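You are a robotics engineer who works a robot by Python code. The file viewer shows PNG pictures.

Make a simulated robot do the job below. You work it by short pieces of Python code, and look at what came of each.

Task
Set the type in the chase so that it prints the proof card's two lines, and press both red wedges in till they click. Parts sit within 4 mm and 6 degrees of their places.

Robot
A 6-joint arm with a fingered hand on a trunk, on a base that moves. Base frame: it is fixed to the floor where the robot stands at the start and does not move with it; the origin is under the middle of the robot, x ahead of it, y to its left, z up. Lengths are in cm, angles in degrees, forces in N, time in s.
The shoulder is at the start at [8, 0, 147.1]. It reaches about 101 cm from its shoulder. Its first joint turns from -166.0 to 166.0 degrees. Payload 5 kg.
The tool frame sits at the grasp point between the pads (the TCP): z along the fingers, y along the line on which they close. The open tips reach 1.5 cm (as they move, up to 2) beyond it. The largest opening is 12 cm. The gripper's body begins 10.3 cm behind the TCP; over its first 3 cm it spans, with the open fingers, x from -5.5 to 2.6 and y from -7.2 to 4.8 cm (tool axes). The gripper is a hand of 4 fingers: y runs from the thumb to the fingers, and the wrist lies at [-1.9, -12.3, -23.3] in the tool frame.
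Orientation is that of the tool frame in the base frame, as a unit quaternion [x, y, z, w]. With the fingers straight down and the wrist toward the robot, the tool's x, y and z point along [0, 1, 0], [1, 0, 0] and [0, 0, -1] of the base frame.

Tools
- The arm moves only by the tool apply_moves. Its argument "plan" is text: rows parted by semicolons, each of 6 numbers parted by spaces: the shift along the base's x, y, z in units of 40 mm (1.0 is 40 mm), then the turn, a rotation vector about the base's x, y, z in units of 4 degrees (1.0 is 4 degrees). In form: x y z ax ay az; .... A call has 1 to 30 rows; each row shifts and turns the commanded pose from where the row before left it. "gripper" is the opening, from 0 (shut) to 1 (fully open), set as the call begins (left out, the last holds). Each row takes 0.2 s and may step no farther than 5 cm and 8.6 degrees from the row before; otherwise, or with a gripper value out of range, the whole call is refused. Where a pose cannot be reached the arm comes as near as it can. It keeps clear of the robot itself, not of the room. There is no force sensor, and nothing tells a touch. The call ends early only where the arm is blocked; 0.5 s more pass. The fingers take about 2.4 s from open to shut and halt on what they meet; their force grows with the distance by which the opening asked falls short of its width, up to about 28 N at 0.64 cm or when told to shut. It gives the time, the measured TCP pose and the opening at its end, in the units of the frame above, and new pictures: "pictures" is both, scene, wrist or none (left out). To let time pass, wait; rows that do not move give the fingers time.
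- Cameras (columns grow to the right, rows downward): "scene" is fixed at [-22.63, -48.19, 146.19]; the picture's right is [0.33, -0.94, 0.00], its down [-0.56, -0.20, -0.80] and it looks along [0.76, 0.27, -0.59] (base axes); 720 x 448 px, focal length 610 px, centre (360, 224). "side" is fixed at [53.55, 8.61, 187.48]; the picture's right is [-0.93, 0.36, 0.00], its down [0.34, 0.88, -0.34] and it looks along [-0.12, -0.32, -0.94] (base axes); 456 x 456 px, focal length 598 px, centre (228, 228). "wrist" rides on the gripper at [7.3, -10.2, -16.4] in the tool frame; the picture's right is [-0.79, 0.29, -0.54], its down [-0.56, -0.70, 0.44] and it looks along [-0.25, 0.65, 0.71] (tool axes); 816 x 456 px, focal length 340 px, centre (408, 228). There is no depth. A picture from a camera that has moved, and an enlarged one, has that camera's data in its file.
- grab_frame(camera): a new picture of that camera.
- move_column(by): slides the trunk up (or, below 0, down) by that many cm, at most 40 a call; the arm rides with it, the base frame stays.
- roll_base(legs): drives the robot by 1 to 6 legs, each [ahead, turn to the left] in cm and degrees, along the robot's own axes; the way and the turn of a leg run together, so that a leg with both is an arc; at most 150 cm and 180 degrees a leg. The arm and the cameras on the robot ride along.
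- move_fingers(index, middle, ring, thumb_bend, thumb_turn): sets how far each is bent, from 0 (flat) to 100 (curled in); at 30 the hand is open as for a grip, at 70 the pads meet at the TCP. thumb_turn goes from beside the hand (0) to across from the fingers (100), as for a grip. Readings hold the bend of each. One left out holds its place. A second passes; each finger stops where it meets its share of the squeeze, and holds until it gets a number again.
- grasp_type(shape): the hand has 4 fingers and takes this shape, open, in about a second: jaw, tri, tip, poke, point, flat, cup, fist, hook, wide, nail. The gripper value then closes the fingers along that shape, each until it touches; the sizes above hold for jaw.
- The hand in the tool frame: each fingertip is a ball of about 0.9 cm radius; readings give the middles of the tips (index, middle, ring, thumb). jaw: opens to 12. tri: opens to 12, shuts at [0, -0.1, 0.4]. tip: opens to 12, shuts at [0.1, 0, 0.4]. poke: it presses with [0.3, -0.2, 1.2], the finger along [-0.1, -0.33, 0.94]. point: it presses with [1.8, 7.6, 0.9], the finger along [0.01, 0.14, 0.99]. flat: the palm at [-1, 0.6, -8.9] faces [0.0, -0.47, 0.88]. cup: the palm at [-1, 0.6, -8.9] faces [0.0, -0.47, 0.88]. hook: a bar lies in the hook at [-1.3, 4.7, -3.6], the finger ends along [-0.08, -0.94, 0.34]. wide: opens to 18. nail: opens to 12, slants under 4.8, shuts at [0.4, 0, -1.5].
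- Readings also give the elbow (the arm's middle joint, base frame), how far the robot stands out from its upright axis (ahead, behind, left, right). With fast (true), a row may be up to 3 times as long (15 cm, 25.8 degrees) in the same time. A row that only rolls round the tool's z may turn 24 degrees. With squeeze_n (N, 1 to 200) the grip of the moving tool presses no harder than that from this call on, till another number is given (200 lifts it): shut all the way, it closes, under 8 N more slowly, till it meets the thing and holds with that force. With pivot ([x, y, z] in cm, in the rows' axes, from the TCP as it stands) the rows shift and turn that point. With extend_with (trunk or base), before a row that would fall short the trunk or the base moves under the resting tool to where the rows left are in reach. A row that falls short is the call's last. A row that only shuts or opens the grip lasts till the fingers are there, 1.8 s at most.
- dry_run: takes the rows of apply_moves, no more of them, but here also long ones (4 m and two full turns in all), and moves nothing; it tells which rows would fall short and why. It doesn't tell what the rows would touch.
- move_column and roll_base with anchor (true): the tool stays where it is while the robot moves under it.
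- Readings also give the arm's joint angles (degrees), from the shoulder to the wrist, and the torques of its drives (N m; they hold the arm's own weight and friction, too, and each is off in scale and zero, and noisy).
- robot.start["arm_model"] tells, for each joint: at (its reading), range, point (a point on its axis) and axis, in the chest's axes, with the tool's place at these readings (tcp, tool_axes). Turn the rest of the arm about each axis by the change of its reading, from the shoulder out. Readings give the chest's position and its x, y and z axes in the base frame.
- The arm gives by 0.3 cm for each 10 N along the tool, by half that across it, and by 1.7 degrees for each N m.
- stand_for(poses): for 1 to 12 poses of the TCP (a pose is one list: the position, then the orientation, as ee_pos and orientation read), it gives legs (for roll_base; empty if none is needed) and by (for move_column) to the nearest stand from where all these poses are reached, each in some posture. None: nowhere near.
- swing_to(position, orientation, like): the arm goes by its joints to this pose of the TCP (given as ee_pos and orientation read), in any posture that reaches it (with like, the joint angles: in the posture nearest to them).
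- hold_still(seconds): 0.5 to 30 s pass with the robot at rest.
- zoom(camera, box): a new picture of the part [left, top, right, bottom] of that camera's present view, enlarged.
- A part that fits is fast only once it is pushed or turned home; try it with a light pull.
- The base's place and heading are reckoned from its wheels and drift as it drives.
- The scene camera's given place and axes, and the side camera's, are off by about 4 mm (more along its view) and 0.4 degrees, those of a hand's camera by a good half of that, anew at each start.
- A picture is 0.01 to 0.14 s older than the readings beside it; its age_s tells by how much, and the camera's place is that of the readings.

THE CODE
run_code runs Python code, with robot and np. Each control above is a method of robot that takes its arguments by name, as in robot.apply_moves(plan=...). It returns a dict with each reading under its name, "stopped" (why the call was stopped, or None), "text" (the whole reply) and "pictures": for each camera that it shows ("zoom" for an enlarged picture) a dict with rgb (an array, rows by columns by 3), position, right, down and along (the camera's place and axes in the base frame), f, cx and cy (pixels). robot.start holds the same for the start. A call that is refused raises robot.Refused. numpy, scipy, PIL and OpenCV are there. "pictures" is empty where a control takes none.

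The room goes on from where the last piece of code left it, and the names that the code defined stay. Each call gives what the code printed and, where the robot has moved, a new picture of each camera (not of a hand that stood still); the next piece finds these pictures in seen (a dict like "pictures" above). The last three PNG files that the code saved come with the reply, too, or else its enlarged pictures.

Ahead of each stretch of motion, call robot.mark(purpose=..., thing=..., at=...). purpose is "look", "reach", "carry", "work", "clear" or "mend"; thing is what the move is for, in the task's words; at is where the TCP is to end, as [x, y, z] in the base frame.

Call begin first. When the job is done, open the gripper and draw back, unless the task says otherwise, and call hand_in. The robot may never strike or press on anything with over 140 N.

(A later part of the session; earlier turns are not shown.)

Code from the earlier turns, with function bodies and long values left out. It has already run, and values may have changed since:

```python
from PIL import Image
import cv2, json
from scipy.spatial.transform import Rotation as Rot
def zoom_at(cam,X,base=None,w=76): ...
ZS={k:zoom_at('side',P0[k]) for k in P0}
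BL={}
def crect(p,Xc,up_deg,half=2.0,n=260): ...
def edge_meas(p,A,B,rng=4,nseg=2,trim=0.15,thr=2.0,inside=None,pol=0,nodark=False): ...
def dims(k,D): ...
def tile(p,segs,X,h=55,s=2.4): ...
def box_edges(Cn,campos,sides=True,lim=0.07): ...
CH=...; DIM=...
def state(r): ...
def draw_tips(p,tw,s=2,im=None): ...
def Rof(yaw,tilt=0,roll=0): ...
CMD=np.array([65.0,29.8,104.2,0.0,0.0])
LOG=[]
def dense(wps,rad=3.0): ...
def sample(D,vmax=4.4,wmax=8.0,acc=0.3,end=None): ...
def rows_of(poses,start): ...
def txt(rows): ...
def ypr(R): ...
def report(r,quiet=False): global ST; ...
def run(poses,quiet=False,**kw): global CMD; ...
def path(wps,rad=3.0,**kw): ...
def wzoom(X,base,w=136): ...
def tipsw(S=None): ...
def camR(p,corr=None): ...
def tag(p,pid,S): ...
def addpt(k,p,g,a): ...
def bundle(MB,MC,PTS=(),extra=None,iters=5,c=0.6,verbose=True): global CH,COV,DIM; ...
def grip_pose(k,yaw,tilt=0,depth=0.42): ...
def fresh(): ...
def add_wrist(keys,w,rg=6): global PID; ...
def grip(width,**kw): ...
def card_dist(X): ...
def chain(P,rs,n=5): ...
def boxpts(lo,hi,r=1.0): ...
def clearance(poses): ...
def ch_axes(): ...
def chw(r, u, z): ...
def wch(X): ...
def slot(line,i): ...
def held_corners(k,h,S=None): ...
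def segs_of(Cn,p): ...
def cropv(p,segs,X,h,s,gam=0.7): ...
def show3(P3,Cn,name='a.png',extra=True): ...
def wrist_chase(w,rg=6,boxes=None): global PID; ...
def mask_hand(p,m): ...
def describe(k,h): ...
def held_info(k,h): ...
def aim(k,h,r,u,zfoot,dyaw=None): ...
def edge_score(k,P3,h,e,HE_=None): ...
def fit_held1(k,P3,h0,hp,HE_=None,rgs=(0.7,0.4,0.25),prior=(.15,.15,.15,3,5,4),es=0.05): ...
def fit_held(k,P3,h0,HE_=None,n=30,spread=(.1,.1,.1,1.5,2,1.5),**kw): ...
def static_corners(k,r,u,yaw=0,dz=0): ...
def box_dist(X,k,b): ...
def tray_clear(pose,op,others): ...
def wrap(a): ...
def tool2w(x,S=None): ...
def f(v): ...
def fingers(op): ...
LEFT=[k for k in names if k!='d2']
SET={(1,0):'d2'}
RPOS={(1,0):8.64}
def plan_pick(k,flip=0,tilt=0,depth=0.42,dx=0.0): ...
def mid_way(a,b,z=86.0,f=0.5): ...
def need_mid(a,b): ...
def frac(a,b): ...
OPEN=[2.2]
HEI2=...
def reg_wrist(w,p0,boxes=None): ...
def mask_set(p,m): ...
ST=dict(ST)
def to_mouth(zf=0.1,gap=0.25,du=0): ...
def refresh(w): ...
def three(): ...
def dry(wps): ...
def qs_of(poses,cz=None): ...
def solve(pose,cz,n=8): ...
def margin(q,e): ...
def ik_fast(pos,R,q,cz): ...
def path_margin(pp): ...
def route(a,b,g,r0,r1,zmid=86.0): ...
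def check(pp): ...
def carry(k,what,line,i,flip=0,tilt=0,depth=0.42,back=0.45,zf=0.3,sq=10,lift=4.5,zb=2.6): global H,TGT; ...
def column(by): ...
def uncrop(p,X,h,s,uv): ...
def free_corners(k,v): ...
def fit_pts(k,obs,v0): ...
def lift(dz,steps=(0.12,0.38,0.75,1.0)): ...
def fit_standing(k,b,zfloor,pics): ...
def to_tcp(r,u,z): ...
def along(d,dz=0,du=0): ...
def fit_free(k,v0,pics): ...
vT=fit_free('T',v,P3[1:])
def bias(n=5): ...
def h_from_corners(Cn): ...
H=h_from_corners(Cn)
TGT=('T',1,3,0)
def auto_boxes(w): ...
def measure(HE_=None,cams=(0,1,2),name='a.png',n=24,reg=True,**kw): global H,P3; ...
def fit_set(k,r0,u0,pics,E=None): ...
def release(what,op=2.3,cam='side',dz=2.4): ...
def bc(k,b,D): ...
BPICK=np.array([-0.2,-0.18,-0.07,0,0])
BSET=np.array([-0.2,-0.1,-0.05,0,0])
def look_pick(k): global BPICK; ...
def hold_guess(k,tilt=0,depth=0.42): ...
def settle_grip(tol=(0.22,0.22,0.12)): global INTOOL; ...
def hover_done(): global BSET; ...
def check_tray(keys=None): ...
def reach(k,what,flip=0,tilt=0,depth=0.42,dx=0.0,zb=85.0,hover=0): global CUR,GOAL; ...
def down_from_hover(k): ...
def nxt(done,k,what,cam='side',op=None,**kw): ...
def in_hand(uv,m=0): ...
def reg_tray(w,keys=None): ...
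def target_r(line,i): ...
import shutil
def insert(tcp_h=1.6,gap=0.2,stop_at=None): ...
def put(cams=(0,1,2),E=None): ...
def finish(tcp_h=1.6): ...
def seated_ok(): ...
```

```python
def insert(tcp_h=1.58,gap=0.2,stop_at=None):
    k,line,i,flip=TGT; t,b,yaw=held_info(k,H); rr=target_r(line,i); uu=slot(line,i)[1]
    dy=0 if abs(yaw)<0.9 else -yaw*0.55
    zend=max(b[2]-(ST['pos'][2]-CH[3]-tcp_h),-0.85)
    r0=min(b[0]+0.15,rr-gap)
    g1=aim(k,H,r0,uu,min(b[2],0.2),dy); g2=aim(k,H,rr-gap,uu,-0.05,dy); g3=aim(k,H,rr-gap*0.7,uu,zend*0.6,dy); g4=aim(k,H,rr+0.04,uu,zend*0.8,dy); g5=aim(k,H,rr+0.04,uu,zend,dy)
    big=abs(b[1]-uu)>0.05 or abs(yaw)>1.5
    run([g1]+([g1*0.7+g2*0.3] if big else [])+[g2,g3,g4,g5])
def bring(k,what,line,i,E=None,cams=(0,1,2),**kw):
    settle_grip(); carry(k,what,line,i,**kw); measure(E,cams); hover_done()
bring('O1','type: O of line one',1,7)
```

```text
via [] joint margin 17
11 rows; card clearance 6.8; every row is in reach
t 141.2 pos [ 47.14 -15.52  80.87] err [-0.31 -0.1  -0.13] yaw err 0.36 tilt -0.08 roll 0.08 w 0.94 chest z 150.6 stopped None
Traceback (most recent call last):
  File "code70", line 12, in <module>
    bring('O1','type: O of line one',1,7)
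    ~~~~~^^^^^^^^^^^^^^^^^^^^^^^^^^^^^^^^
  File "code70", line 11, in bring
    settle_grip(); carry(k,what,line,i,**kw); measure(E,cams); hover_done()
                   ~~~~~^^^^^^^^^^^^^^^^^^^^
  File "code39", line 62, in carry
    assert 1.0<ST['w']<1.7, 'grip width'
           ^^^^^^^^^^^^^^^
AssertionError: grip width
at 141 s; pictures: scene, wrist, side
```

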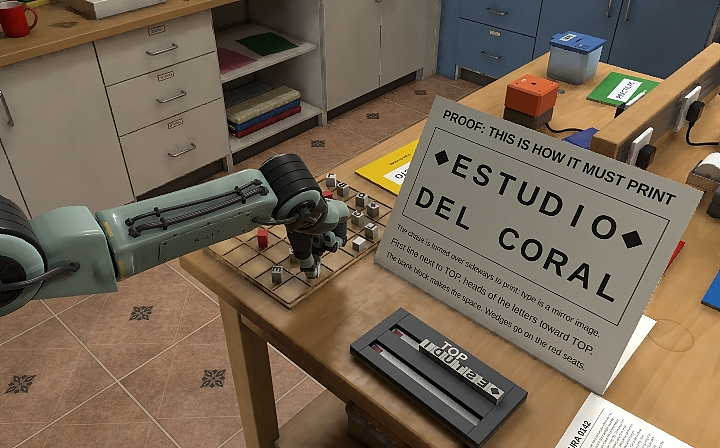

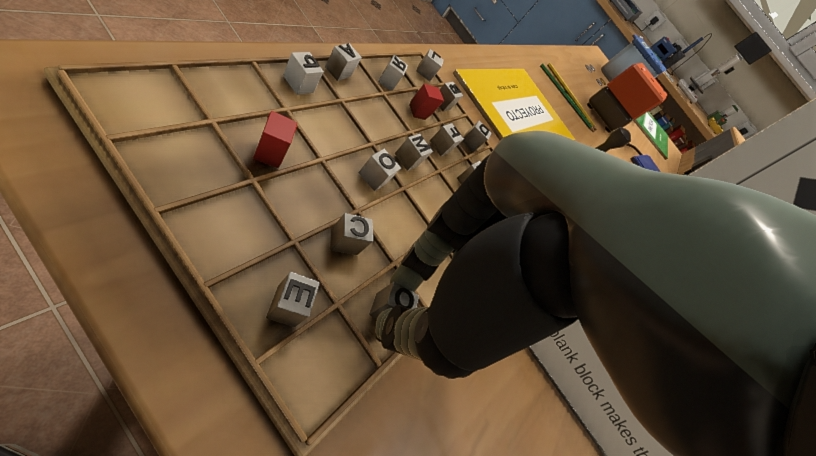

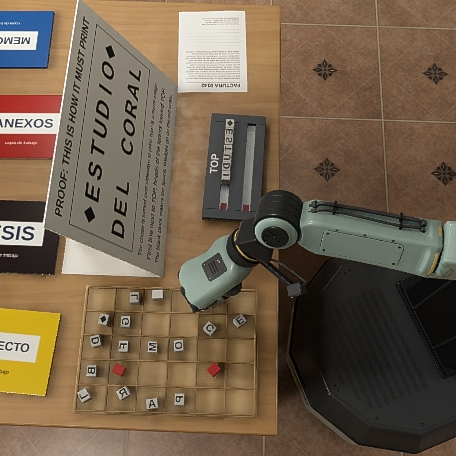

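```python
print(ST['tips'][[0,3]], [round(s['tips'][0,1]-s['tips'][3,1],2) for c,s in LOG[-12:]])
def held_ok():
    d=ST['tips'][0,1]-ST['tips'][3,1]; assert 2.65<d<3.3, 'tips %.2f apart'%d
def carry(k,what,line,i,flip=0,tilt=0,depth=0.42,back=0.45,zf=0.3,sq=10,lift=4.5,zb=2.6):
    global H,TGT
    H=hold_guess(k,tilt,depth); TGT=(k,line,i,flip)
    rr=target_r(line,i); uu=slot(line,i)[1]; yw=CH[2]+flip
    Rt=Rof(yw,tilt); hh=dims(k,DIM)[2]; foot=H[:3]+Rot.from_rotvec(H[3:],degrees=True).apply([0,0,hh])
    g=np.r_[chw(rr-back,uu,zf)-Rt@foot,yw+(H[5])-0.3,tilt]-BSET
    a=CMD.copy(); a[2]+=lift; b=g.copy(); b[:3]+=np.array([0,0,zb])-0.5*ch_axes()[0]
    pp=route(a,b,g,1.5 if lift>4 else 0.8,2.0); check(pp)
    if OPEN[0]>0: grip(0,squeeze_n=sq); OPEN[0]=0
    held_ok()
    if k in LEFT: LEFT.remove(k)
    robot.mark(purpose='carry',thing=what,at=list(chw(rr,uu,1.6)))
    run(pp); held_ok()
carry('O1','type: O of line one',1,7); measure(); hover_done()
```

```text
[[ 0.2   1.4   0.55]
 [-0.12 -1.61  0.27]] [np.float64(2.98), np.float64(2.98), np.float64(3.98), np.float64(4.14), np.float64(4.14), np.float64(2.86), np.float64(2.86), np.float64(2.85), np.float64(4.34), np.float64(4.24), np.float64(4.24), np.float64(3.01)]
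via [] joint margin 17
11 rows; card clearance 6.8; every row is in reach
t 143.8 pos [ 36.98 -35.78  82.35] err [-0.24 -0.09 -0.08] yaw err 0.44 tilt 0.22 roll 0.13 w 0.94 chest z 150.6 stopped None
pose fix [ 0.05 -0.06  0.08 -0.   -0.09 -0.03] n 45 med 0.27
score 0.85, agree 12/24, med res 0.16 n 38, wrist offset [ 0.    0.01 -0.  ]
h [ 0.06 -0.06 -0.04  1.98 -0.67 -2.86] | top [-5.26  2.15  2.45] foot [-5.24  2.08  0.33] yaw 1.8 lean r -0.4 u 2.0
target r -4.73 u 2.20 TCP above chase 2.41
at 144 s; pictures: scene, wrist, side, a.png
```

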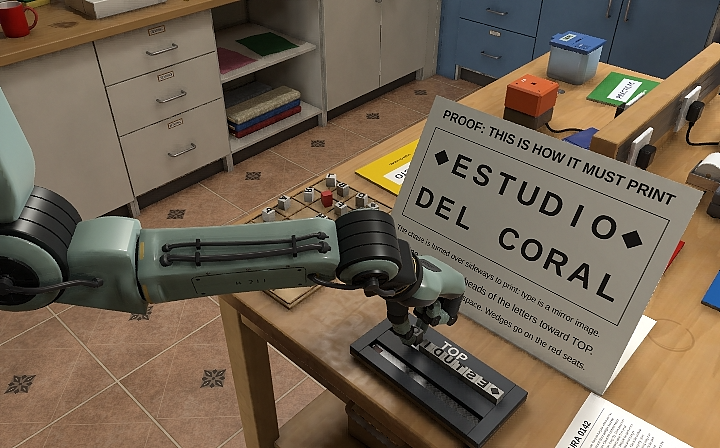

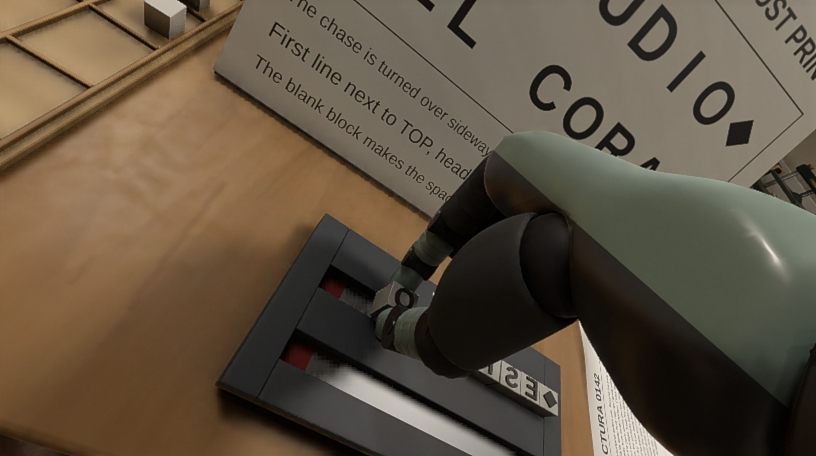

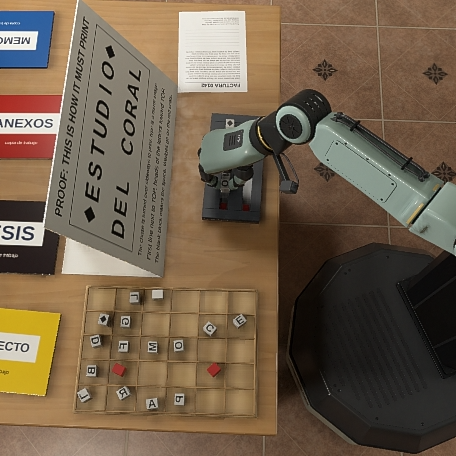

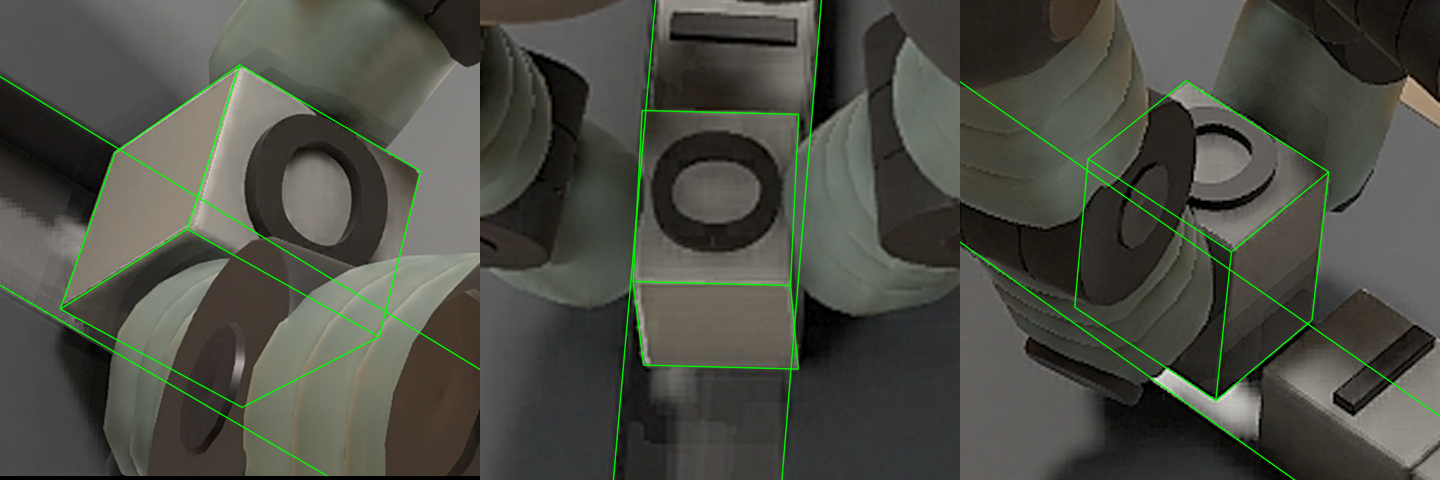

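```python
def aim(k,h,r,u,zfoot,dyaw=None):
    t,b,yaw=held_info(k,h); m=b+(t-b)*0.27; rt,up=ch_axes()
    dy=-yaw if dyaw is None else dyaw
    M=chw(*m); off=M-ST['pos']; M2=ST['pos']+Rot.from_euler('z',dy,degrees=True).apply(off); m2=wch(M2)
    d=(r-m2[0])*rt+(u-m2[1])*up+np.array([0,0,zfoot-b[2]])
    return CMD+np.r_[d,dy,0]
put(); seated_ok()
for dp in (0.42,0.32):
  for dx in (0,-0.2,0.2):
    g,o=plan_pick('d1',0,-8,dp,dx); print(dp,dx,clearance(g).round(1))
```

```text
t 145.0 pos [ 36.81 -36.39  81.6 ] err [-0.26 -0.15  0.  ] yaw err 0.26 tilt -0.12 roll -0.20 w 0.95 chest z 150.6 stopped None
settled by [ 0.1  -0.02  0.02]
pose fix [ 0.02  0.06  0.06  0.02 -0.09 -0.03] n 45 med 0.30
score 0.87, agree 12/15, med res 0.14 n 26, wrist offset [-0.01  0.   -0.  ]
h [ 0.1  -0.06 -0.05  2.4  -0.73 -1.68] | top [-4.76  2.28  1.69] foot [-4.74  2.21 -0.43] yaw -0.4 lean r -0.6 u 2.0
target r -4.73 u 2.20 TCP above chase 1.64
d1 open 1.95 dy 0.16 clear 0.03 [(0.05, 'G'), (2.31, 'F')]
0.42 0 [4.6]
d1 open 1.95 dy 0.16 clear 0.03 [(0.03, 'G'), (2.49, 'F')]
0.42 -0.2 [4.4]
d1 open 2.1 dy 0.20 clear 0.04 [(0.04, 'G'), (2.12, 'F')]
0.42 0.2 [4.8]
d1 open 2.1 dy 0.20 clear 0.06 [(0.06, 'G'), (2.33, 'F')]
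0.32 0 [4.6]
d1 open 2.1 dy 0.20 clear 0.04 [(0.04, 'G'), (2.51, 'F')]
0.32 -0.2 [4.4]
d1 open 1.95 dy 0.12 clear 0.07 [(0.08, 'G'), (2.15, 'F')]
0.32 0.2 [4.8]
at 145 s; pictures: scene, wrist, side, p.png
```

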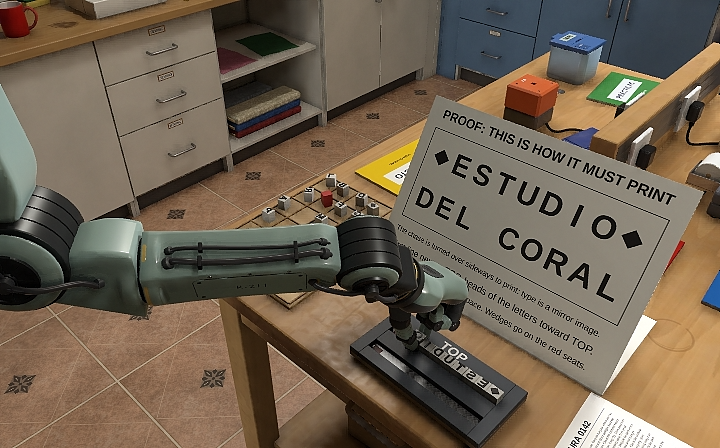

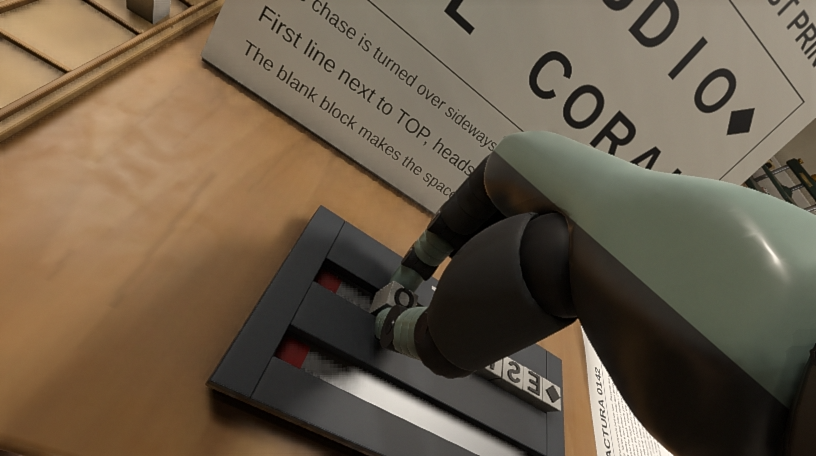

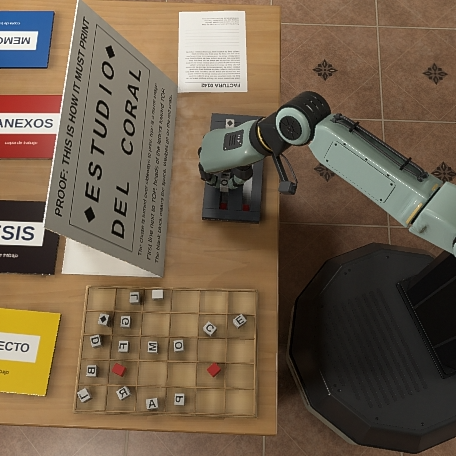

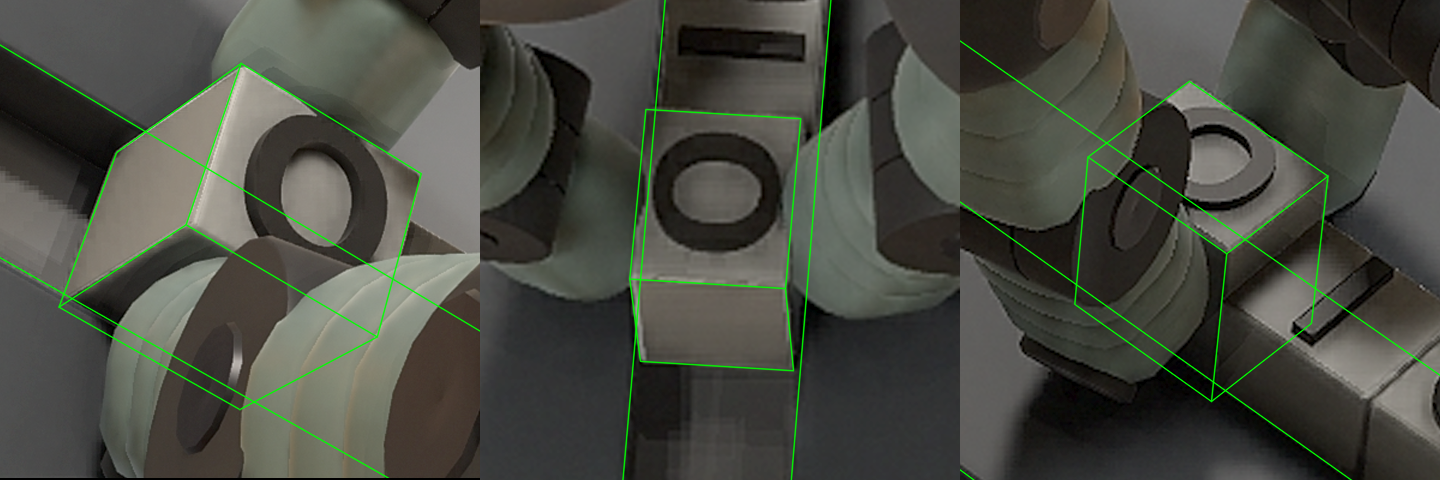

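```python
w=nxt('type: O of line one','d1','type: second diamond',depth=0.35,op=2.0)
```

```text
d1 open 1.95 dy 0.16 clear 0.03 [(0.05, 'G'), (2.42, 'D1')]
t 146.5 pos [ 36.75 -36.35  81.55] err [-0.32 -0.11 -0.05] yaw err 0.26 tilt -0.12 roll -0.20 w 2.26 chest z 150.6 stopped None
t 147.8 pos [ 36.74 -36.47  83.96] err [-0.33 -0.23 -0.04] yaw err 0.35 tilt 0.12 roll 0.20 w 1.94 chest z 150.6 stopped None
set O1 [-4.79  2.15  0.03 -0.  ] res 0.04
tray differs at []
d1 open 1.95 dy 0.16 clear 0.03 [(0.05, 'G'), (2.42, 'D1')]
via [[53.0, -13.0, 86.0, -30.0, 0.0]] joint margin 18
14 rows; card clearance 2.5; every row is in reach
t 151.0 pos [ 66.83 -19.37  83.12] err [-0.2   0.06  0.05] yaw err 0.14 tilt -0.15 roll 0.21 w 1.95 chest z 150.6 stopped None
hover fix [-0.12 -0.08  0.01 -0.05 -0.01 -0.02] ['R', 'w2', 'F', 'L2', 'B'] to go [ 0.02 -0.06 -2.11]
t 152.4 pos [ 66.75 -19.64  81.  ] err [-0.3  -0.16  0.04] yaw err 0.24 tilt -0.09 roll 0.31 w 1.96 chest z 150.6 stopped None
pose fix [-0.11  0.02  0.05 -0.08 -0.06 -0.02] ['R', 'w2', 'F', 'L2', 'B'] 
sort top in tool [ 0.14 -0.2  -0.04] wanted [ 0.08 -0.16  0.07] model shift [-0.01 -0.    0.04] tips [[0.06, 2.0, 0.51], [0.04, -1.97, 0.38]]
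strong edges 10
at 152 s; pictures: scene, wrist, side, r.png, a.png
```

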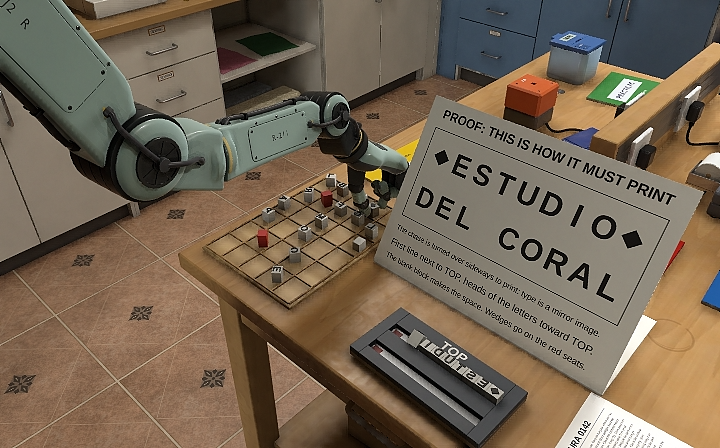

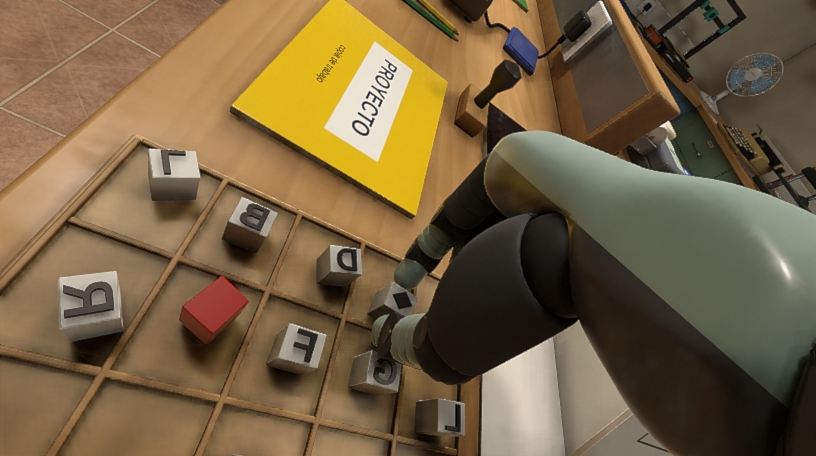

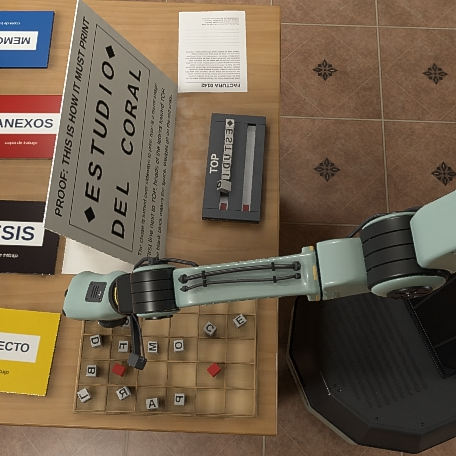

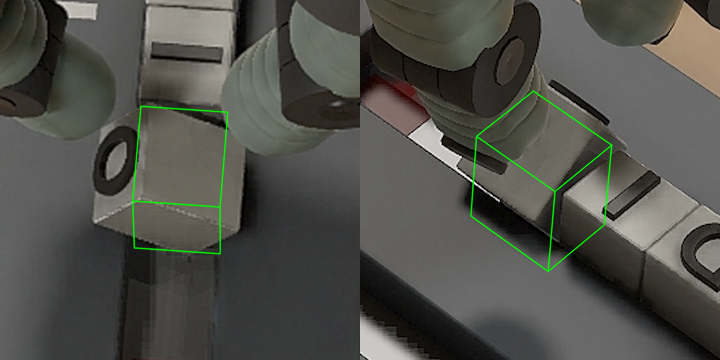

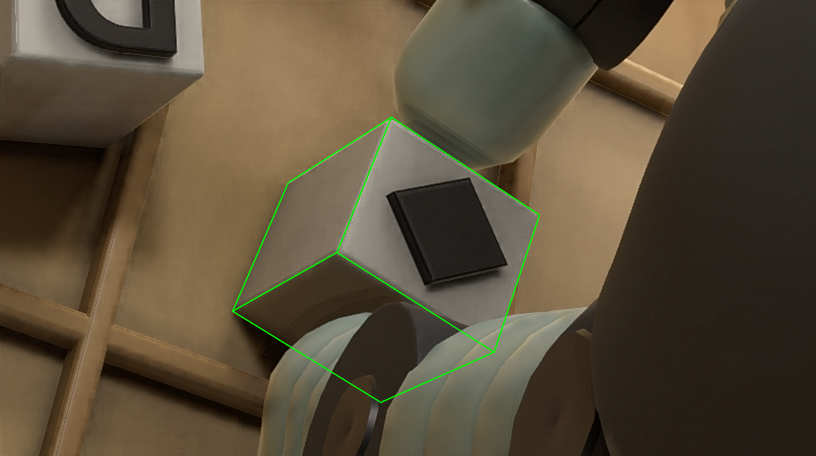

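```python
del SET[(1,7)], RPOS[(1,7)]
X=chw(-4.8,2.2,0.7); pd=zoom_at('side',X); ps=zoom_at('scene',X)
v0=vT.copy(); v0[0]=-4.85
best=None
for dr in (-0.2,-0.1,0,0.1,0.2):
    v=v0.copy(); v[0]+=dr; v=fit_free('O1',v,[pd,ps]); Cn=free_corners('O1',v)
    n=sum(len([e for e in edge_meas(p,Cn[i],Cn[j],1.5,2,0.12) if e[3]>6]) for p in (pd,ps) for i,j in [(0,1),(1,2),(2,3),(1,5),(2,6),(5,6),(4,5),(0,4)])
    if best is None or n>best[0]: best=(n,v)
vO=best[1]; Cn=free_corners('O1',vO); print(best[0],vO.round(2),wch(Cn).round(2))
Image.fromarray(np.hstack([cropv(pd,segs_of(Cn,pd),X,150,2),cropv(ps,segs_of(Cn,ps),X,200,1.5)])).save('b.png')
g,op=plan_pick('D1'); GOAL=g.copy(); CUR='D1'; g=g-BPICK
robot.mark(purpose='mend',thing='type: D of line two, taken instead of the diamond while the O lies tipped',at=list(GOAL[:3]))
lift(2.3)
a=CMD+[0,0,0.8,0,0]; b=g.copy(); b[2]=a[2]
pp=path([a,b,g],1.0,vmax=3.0); pp=np.vstack([pp[:-1],pp[-2]+(pp[-1]-pp[-2])*0.75,pp[-1]]); check(pp)
run(pp,gripper=2.35/12); OPEN[0]=2.35; w=look_pick('D1')
```

```text
18 [ -4.98   2.3    0.64 -40.44  40.67  83.96] [[-5.78  3.7   0.57]
 [-5.76  2.55  2.04]
 [-4.19  2.56  2.03]
 [-4.21  3.72  0.56]
 [-5.77  2.03 -0.74]
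 [-5.75  0.88  0.73]
 [-4.18  0.9   0.72]
 [-4.2   2.05 -0.75]]
D1 open 2.3 dy 0.00 clear 0.36 [(0.94, 'F'), (1.08, 'd1')]
t 153.5 pos [ 66.63 -19.47  83.24] err [-0.42  0.01 -0.02] yaw err 0.24 tilt -0.09 roll 0.31 w 1.96 chest z 150.6 stopped None
9 rows; card clearance 2.7; every row is in reach
t 155.7 pos [ 69.17 -16.25  80.96] err [-0.23 -0.08 -0.04] yaw err 0.09 tilt -0.17 roll 0.16 w 2.19 chest z 150.6 stopped None
pose fix [ 0.   -0.09 -0.04  0.03 -0.06 -0.03] ['R', 'w2', 'F', 'G', 'B'] 
sort top in tool [0.02 0.01 0.01] wanted [0.08 0.   0.  ] model shift [ 0.    0.   -0.77] tips [[0.06, 2.0, 0.51], [0.01, -2.15, 0.38]]
strong edges 10
at 156 s; pictures: scene, wrist, side, b.png, a.png
```

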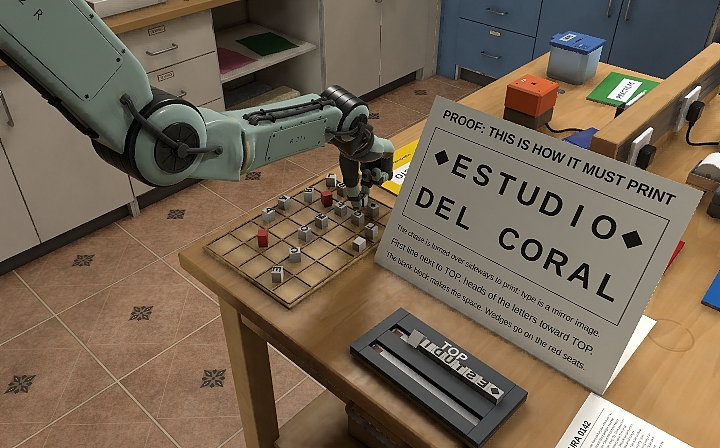

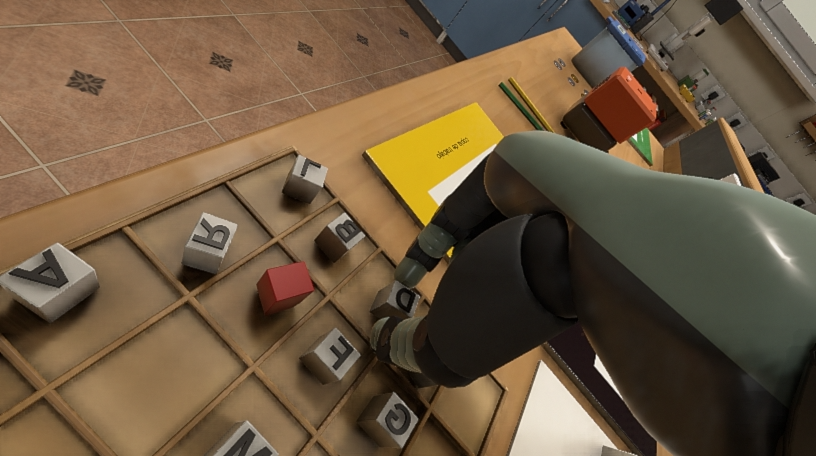

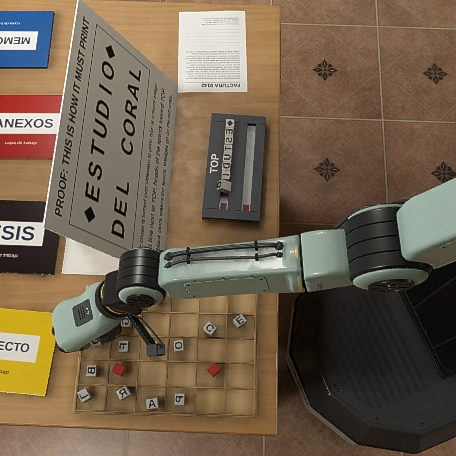

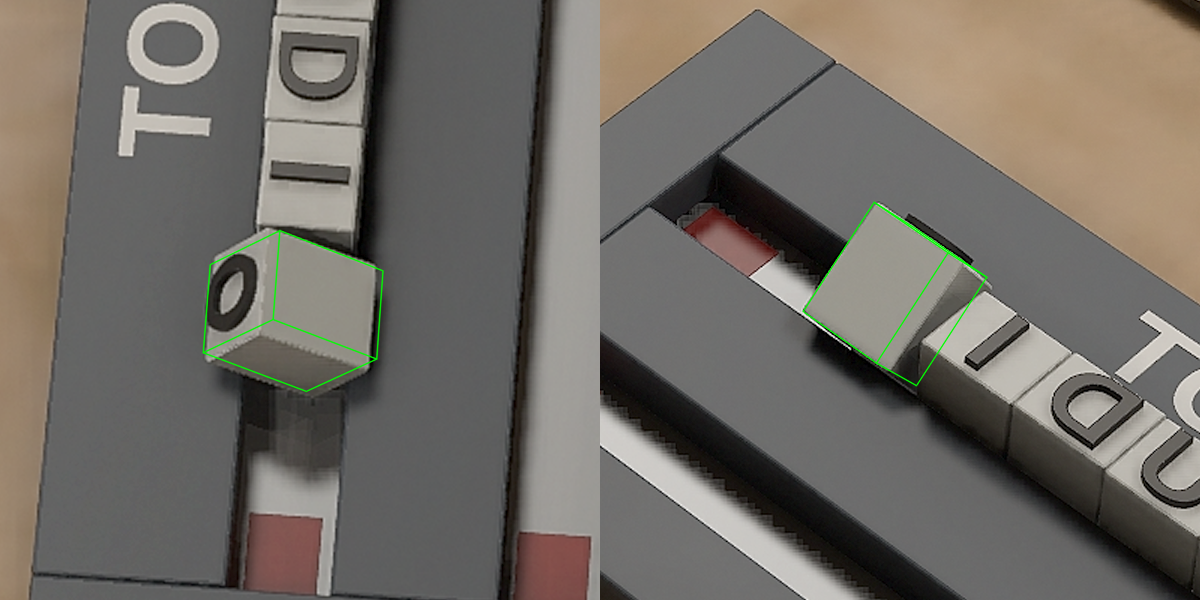

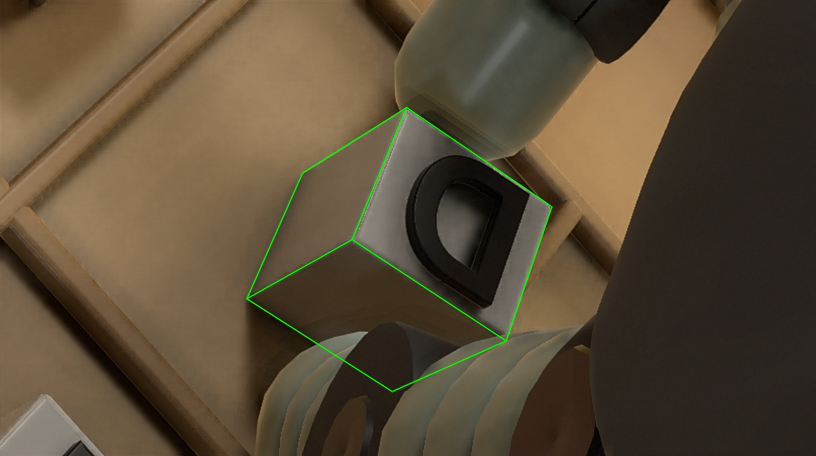

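```python
bring('D1','type: D of line two',2,0,zb=3.0)
```

```text
via [[48.0, -18.0, 86.0, -8.0, 0.0]] joint margin 18
19 rows; card clearance 3.5; every row is in reach
t 157.0 pos [ 69.16 -16.23  80.97] err [-0.24 -0.06 -0.03] yaw err 0.09 tilt -0.17 roll 0.16 w 1.07 chest z 150.6 stopped None
t 161.2 pos [ 27.24 -46.02  82.34] err [-0.23 -0.14 -0.09] yaw err 0.28 tilt 0.32 roll 0.07 w 0.89 chest z 150.6 stopped None
settled by [ 0.14 -0.01  0.19]
pose fix [-0.09 -0.02 -0.08 -0.06  0.11 -0.07] n 83 med 0.23
score 0.81, agree 14/24, med res 0.17 n 36, wrist offset [-0.01 -0.02  0.01]
h [ 0.05  0.01  0.09  0.17 -0.22 -1.22] | top [ 8.21 -2.17  2.32] foot [ 8.21 -2.17  0.2 ] yaw 0.1 lean r -0.0 u 0.1
target r 8.68 u -2.20 TCP above chase 2.41
at 161 s; pictures: scene, wrist, side, a.png
```

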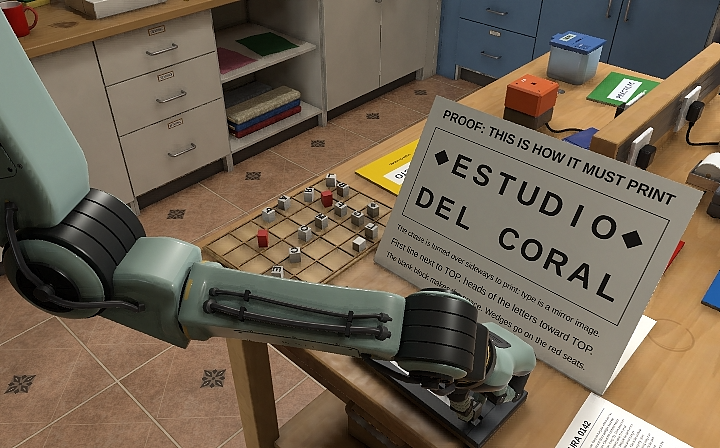

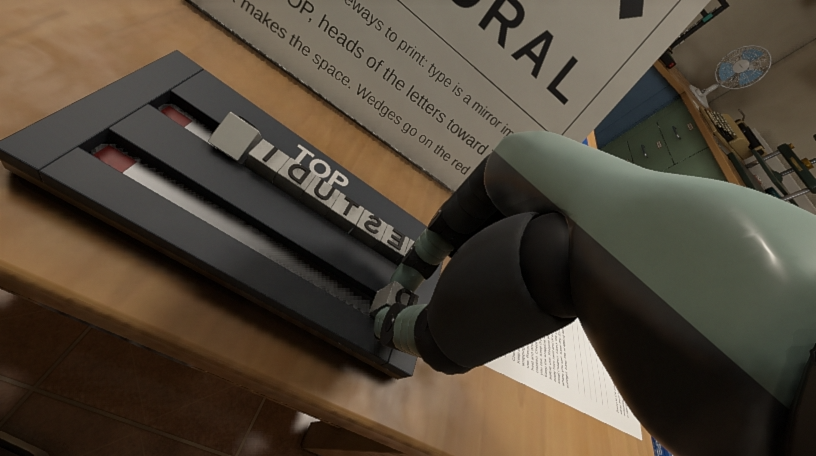

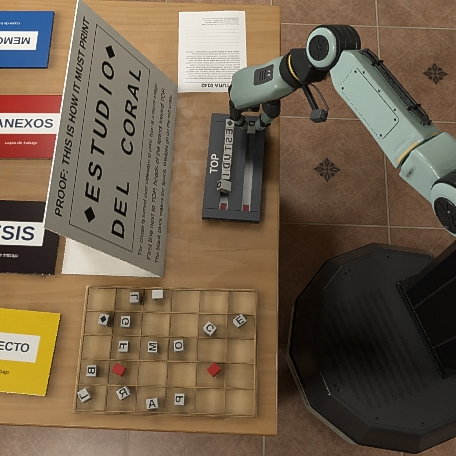

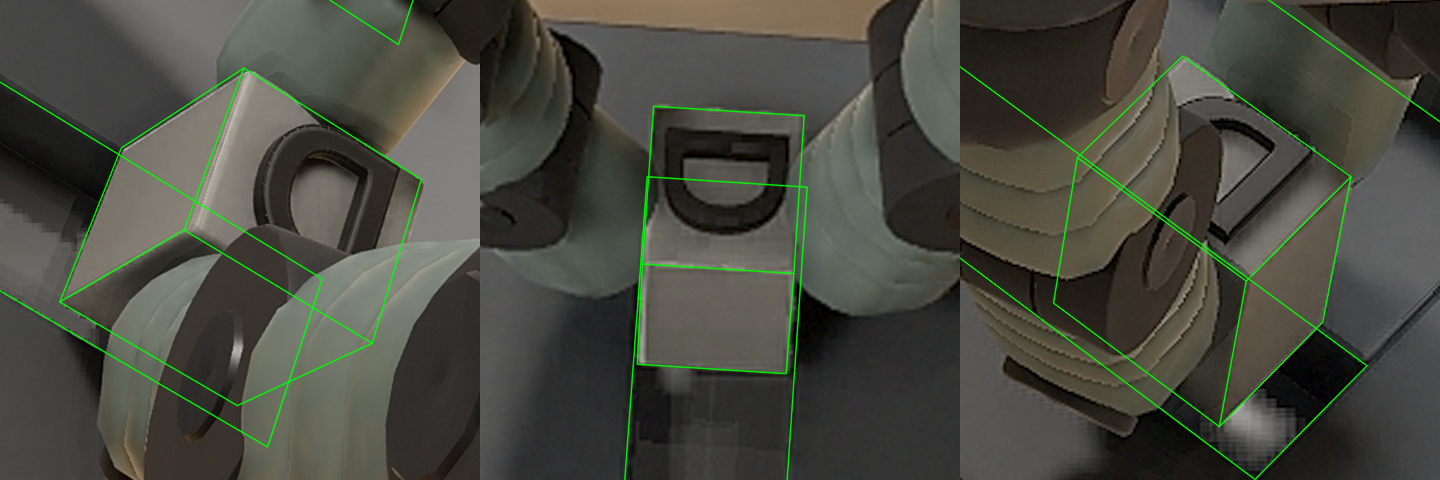

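```python
def templ(k):
    b=BL[k]; t=crect(ZS[k],[b[0],b[1],b[3]+0.08],b[2],0.7,70).astype(np.float32).mean(2); return t[4:-4]
def glyph_at(k,p,r,u):
    X=chw(r,u,-0.93+DIM[3]+0.08); im=crect(p,X,CH[2],1.1,110).astype(np.float32).mean(2)
    m=cv2.matchTemplate(im,templ(k),cv2.TM_CCOEFF_NORMED); j,i=np.unravel_index(m.argmax(),m.shape)
    return m.max(),r+(i-20)*0.02,u-(j-24)*0.02
def verify(k,r,u,cam='side',name='r.png'):
    X=chw(r,u,0.5); P=[zoom_at('side',X),zoom_at('scene',X)]; p=P[0] if cam=='side' else P[1]
    sc,r1,u1=glyph_at(k,p,r,u) if k!='sp' else (1,r,u)
    Cn=static_corners(k,r1,u1)
    im=np.hstack([cropv(q,segs_of(Cn,q),Cn.mean(0),hh,s) for q,hh,s in zip(P,(100,133),(1.8,1.354))])
    print('face of',k,'match %.2f at r %.2f u %.2f'%(sc,r1,u1))
    return (sc>0.7 and abs(u1-u)<0.13),r1,im
def release(what,op=2.3,cam='side',dz=2.4,strict=True):
    k,line,i,flip=TGT; t,b,yaw=held_info(k,H); u=slot(line,i)[1]
    assert b[2]<-0.2,'not in the channel'
    robot.mark(purpose='clear',thing=what,at=list(CMD[:3]+[0,0,dz]))
    grip(op); OPEN[0]=op
    ok,r1,im1=verify(k,(t[0]+b[0])/2,u,cam); Image.fromarray(im1).save('r.png')
    if strict and not ok: raise RuntimeError('not seated after opening')
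    lift(dz)
    ok,r1,im2=verify(k,r1,u,cam); Image.fromarray(np.hstack([im1,im2])).save('r.png')
    SET[(line,i)]=k; RPOS[(line,i)]=r1
    if strict and not ok: raise RuntimeError('not seated after lifting')
put(); seated_ok(); finish(); release('type: D of line two',2.3)
```

```text
t 162.4 pos [ 27.02 -46.48  81.63] err [-0.21 -0.15  0.03] yaw err 0.34 tilt 0.04 roll -0.16 w 0.88 chest z 150.6 stopped None
settled by [0.1  0.03 0.05]
pose fix [-0.06  0.    0.   -0.04  0.01 -0.06] n 78 med 0.17
score 0.85, agree 10/15, med res 0.16 n 25, wrist offset [-0.01 -0.01  0.  ]
h [ 0.05  0.02  0.07  1.12 -0.53 -0.79] | top [ 8.66 -2.2   1.57] foot [ 8.67 -2.23 -0.55] yaw -0.3 lean r -0.3 u 1.0
target r 8.68 u -2.20 TCP above chase 1.64
t 163.9 pos [ 27.01 -46.45  81.59] err [-0.22 -0.12 -0.01] yaw err 0.34 tilt 0.10 roll -0.06 w 2.97 chest z 150.6 stopped None
face of D1 match 0.87 at r 8.66 u -2.08
t 165.3 pos [ 27.09 -46.37  83.85] err [-0.14 -0.04 -0.15] yaw err 0.18 tilt 0.06 roll 0.10 w 2.34 chest z 150.6 stopped None
face of D1 match 0.86 at r 8.64 u -2.16
at 165 s; pictures: scene, wrist, side, p.png, r.png
```

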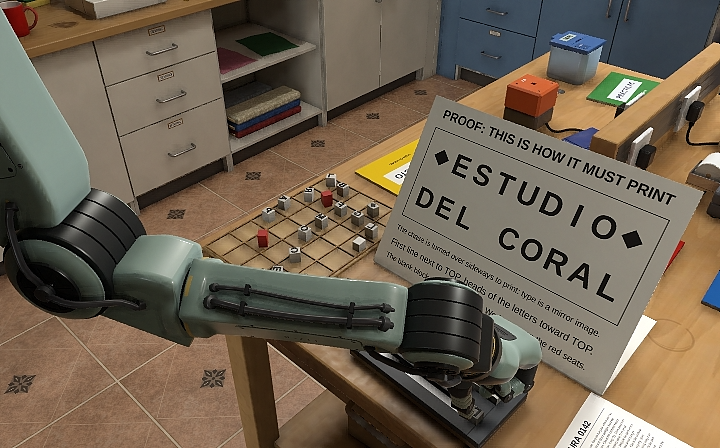

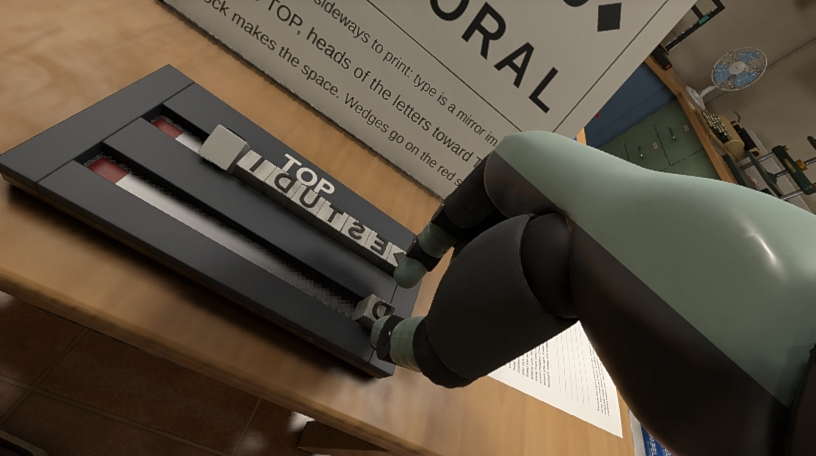

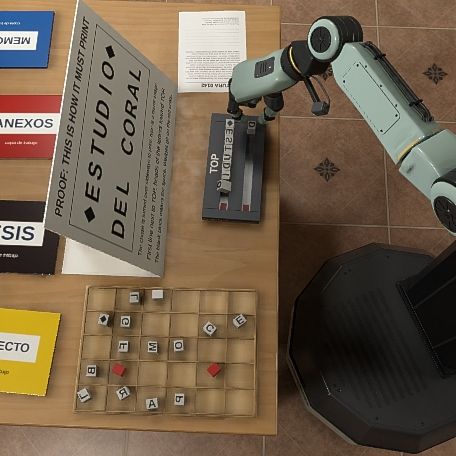

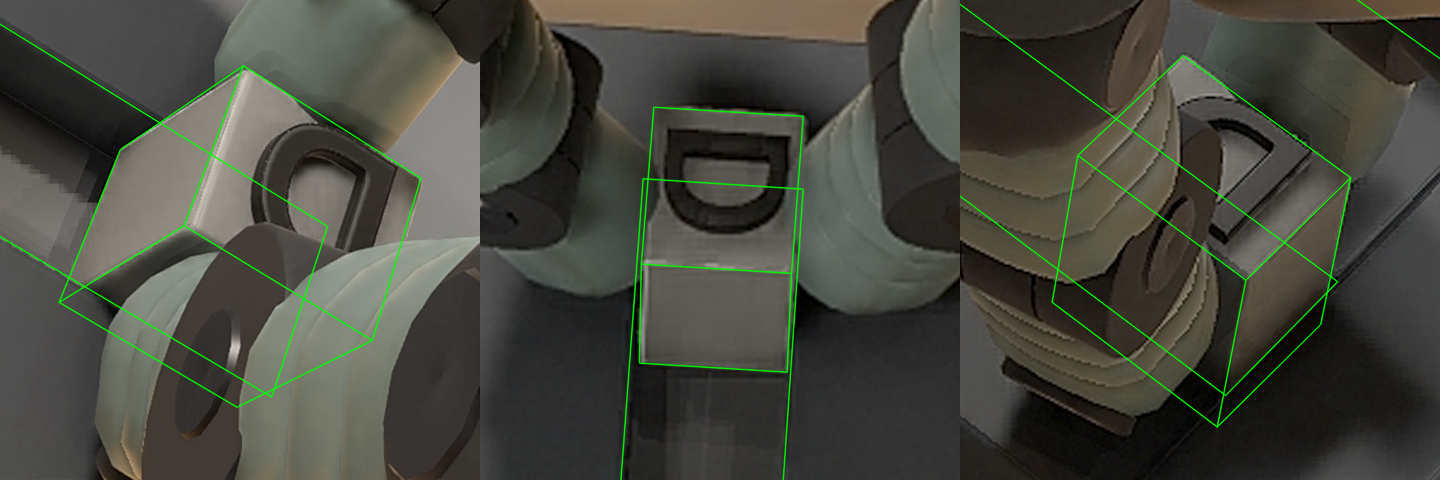

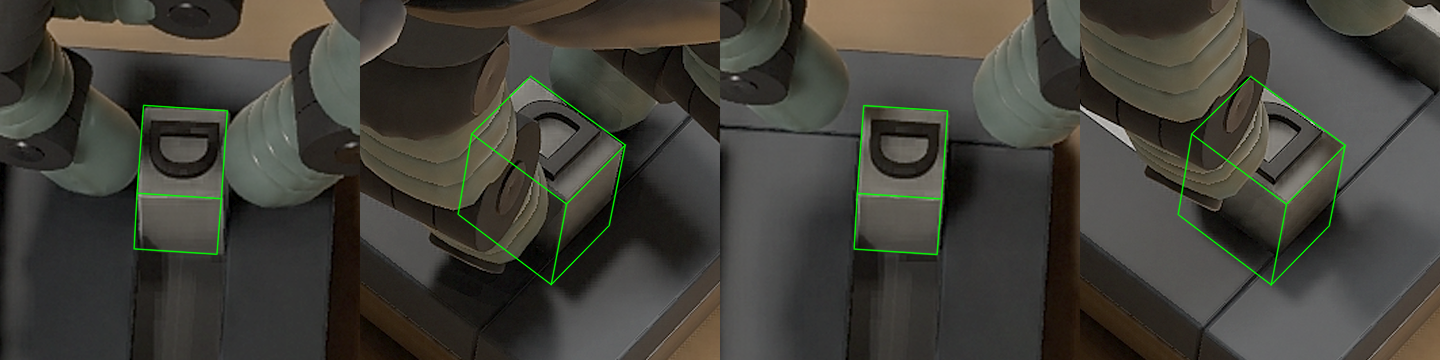

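```python
r=robot.grab_frame(camera='side'); print([k for k in r if k!='pictures'])
X=chw(-4.8,2.2,0.7); pd=zoom_at('side',X); ps=zoom_at('scene',X); w=fresh(); refresh(w)
best=None
for dr in (-0.25,-0.1,0.05):
  for a in (-48,-54,-60):
    v=fit_free('O1',np.array([-4.85+dr,2.3,0.58,a,0,0]),[pd]); Cn=free_corners('O1',v)
    n=sum(len([e for e in edge_meas(pd,Cn[i],Cn[j],1.5,3,0.12) if e[3]>5]) for i,j in [(0,1),(1,2),(2,3),(3,0),(2,6),(3,7),(6,7),(5,6),(1,5)])
    if best is None or n>best[0]: best=(n,v)
vO=best[1]; Cn=free_corners('O1',vO); print(best[0],vO.round(2),wch(Cn).round(2))
pw=wzoom(X,w)
Image.fromarray(np.hstack([cropv(pd,segs_of(Cn,pd),X,100,3),cropv(pw,segs_of(Cn,pw),X,200,1.5)])).save('b.png')
```

```text
['stopped', 'text', 'taken']
27 [ -5.04   2.33   0.7  -54.48  -0.91   0.31] [[-4.12  3.66  0.68]
 [-5.99  3.64  0.66]
 [-5.99  2.72  1.94]
 [-4.13  2.75  1.96]
 [-4.09  1.93 -0.55]
 [-5.96  1.91 -0.57]
 [-5.96  1.    0.71]
 [-4.09  1.02  0.73]]
at 165 s; pictures: b.png
```

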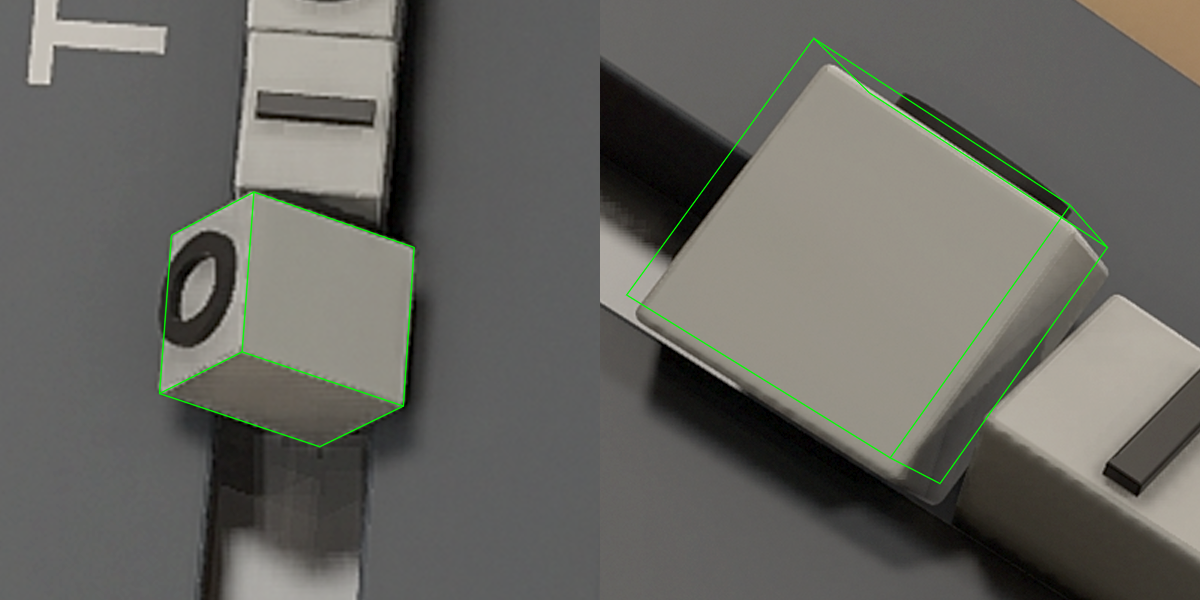

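```python
vO=np.array([-4.95,2.33,0.46,-54.5,0,0])
def open_to(op,wait=0.9):
    grip(op); OPEN[0]=op
    r=robot.hold_still(seconds=wait); report(r); print('tips apart %.2f'%(ST['tips'][0,1]-ST['tips'][3,1]))
g=np.r_[chw(-5.0,2.35,3.0)-Rof(CH[2])@[0.1,0,0],CH[2],0]-BSET
a=CMD+[0,0,0.8,0,0]; b=g.copy(); b[2]=a[2]
pp=path([a+(b-a)*0.1,b,g],1.5); check(pp)
robot.mark(purpose='mend',thing='type: O, tipped on the channel',at=list(chw(-5,2.35,1.6)))
run(pp,gripper=3.5/12); OPEN[0]=3.5
w,*P3=three(); reg_wrist(w,P3[0],auto_boxes(w)); print('TCP',wch(ST['pos']).round(2))
g=to_tcp(-4.92,2.35,1.55); run([CMD+(g-CMD)*s for s in (0.2,0.55,0.88,1)])
grip(0,squeeze_n=4); OPEN[0]=0; print(ST['tips'][[0,3]])
w,*P3=three(); Cn=free_corners('O1',vO)
Image.fromarray(np.hstack([cropv(p,segs_of(Cn,p),Cn.mean(0),hh,s) for p,hh,s in zip(P3,(200,133,160),(1.2,1.805,1.5))])).save('a.png')
```

```text
7 rows; card clearance 7.8; every row is in reach
t 167.0 pos [ 36.96 -35.99  83.04] err [-0.27 -0.01  0.03] yaw err 0.38 tilt 0.03 roll 0.25 w 3.45 chest z 150.6 stopped None
settled by [ 0.06  0.1  -0.14]
pose fix [ 0.03 -0.14  0.12  0.03 -0.1  -0.08] n 51 med 0.23
TCP [-5.    2.3   2.98]
t 167.9 pos [ 36.95 -36.26  81.5 ] err [-0.28 -0.19 -0.08] yaw err 0.38 tilt 0.22 roll 0.13 w 3.47 chest z 150.6 stopped None
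t 169.2 pos [ 36.98 -36.29  81.55] err [-0.25 -0.22 -0.03] yaw err 0.38 tilt 0.00 roll 0.00 w 1.81 chest z 150.6 stopped None
[[ 0.09  1.92  0.51]
 [ 0.   -1.79  0.3 ]]
settled by [0.13 0.14 0.2 ]
at 169 s; pictures: scene, wrist, side, a.png
```

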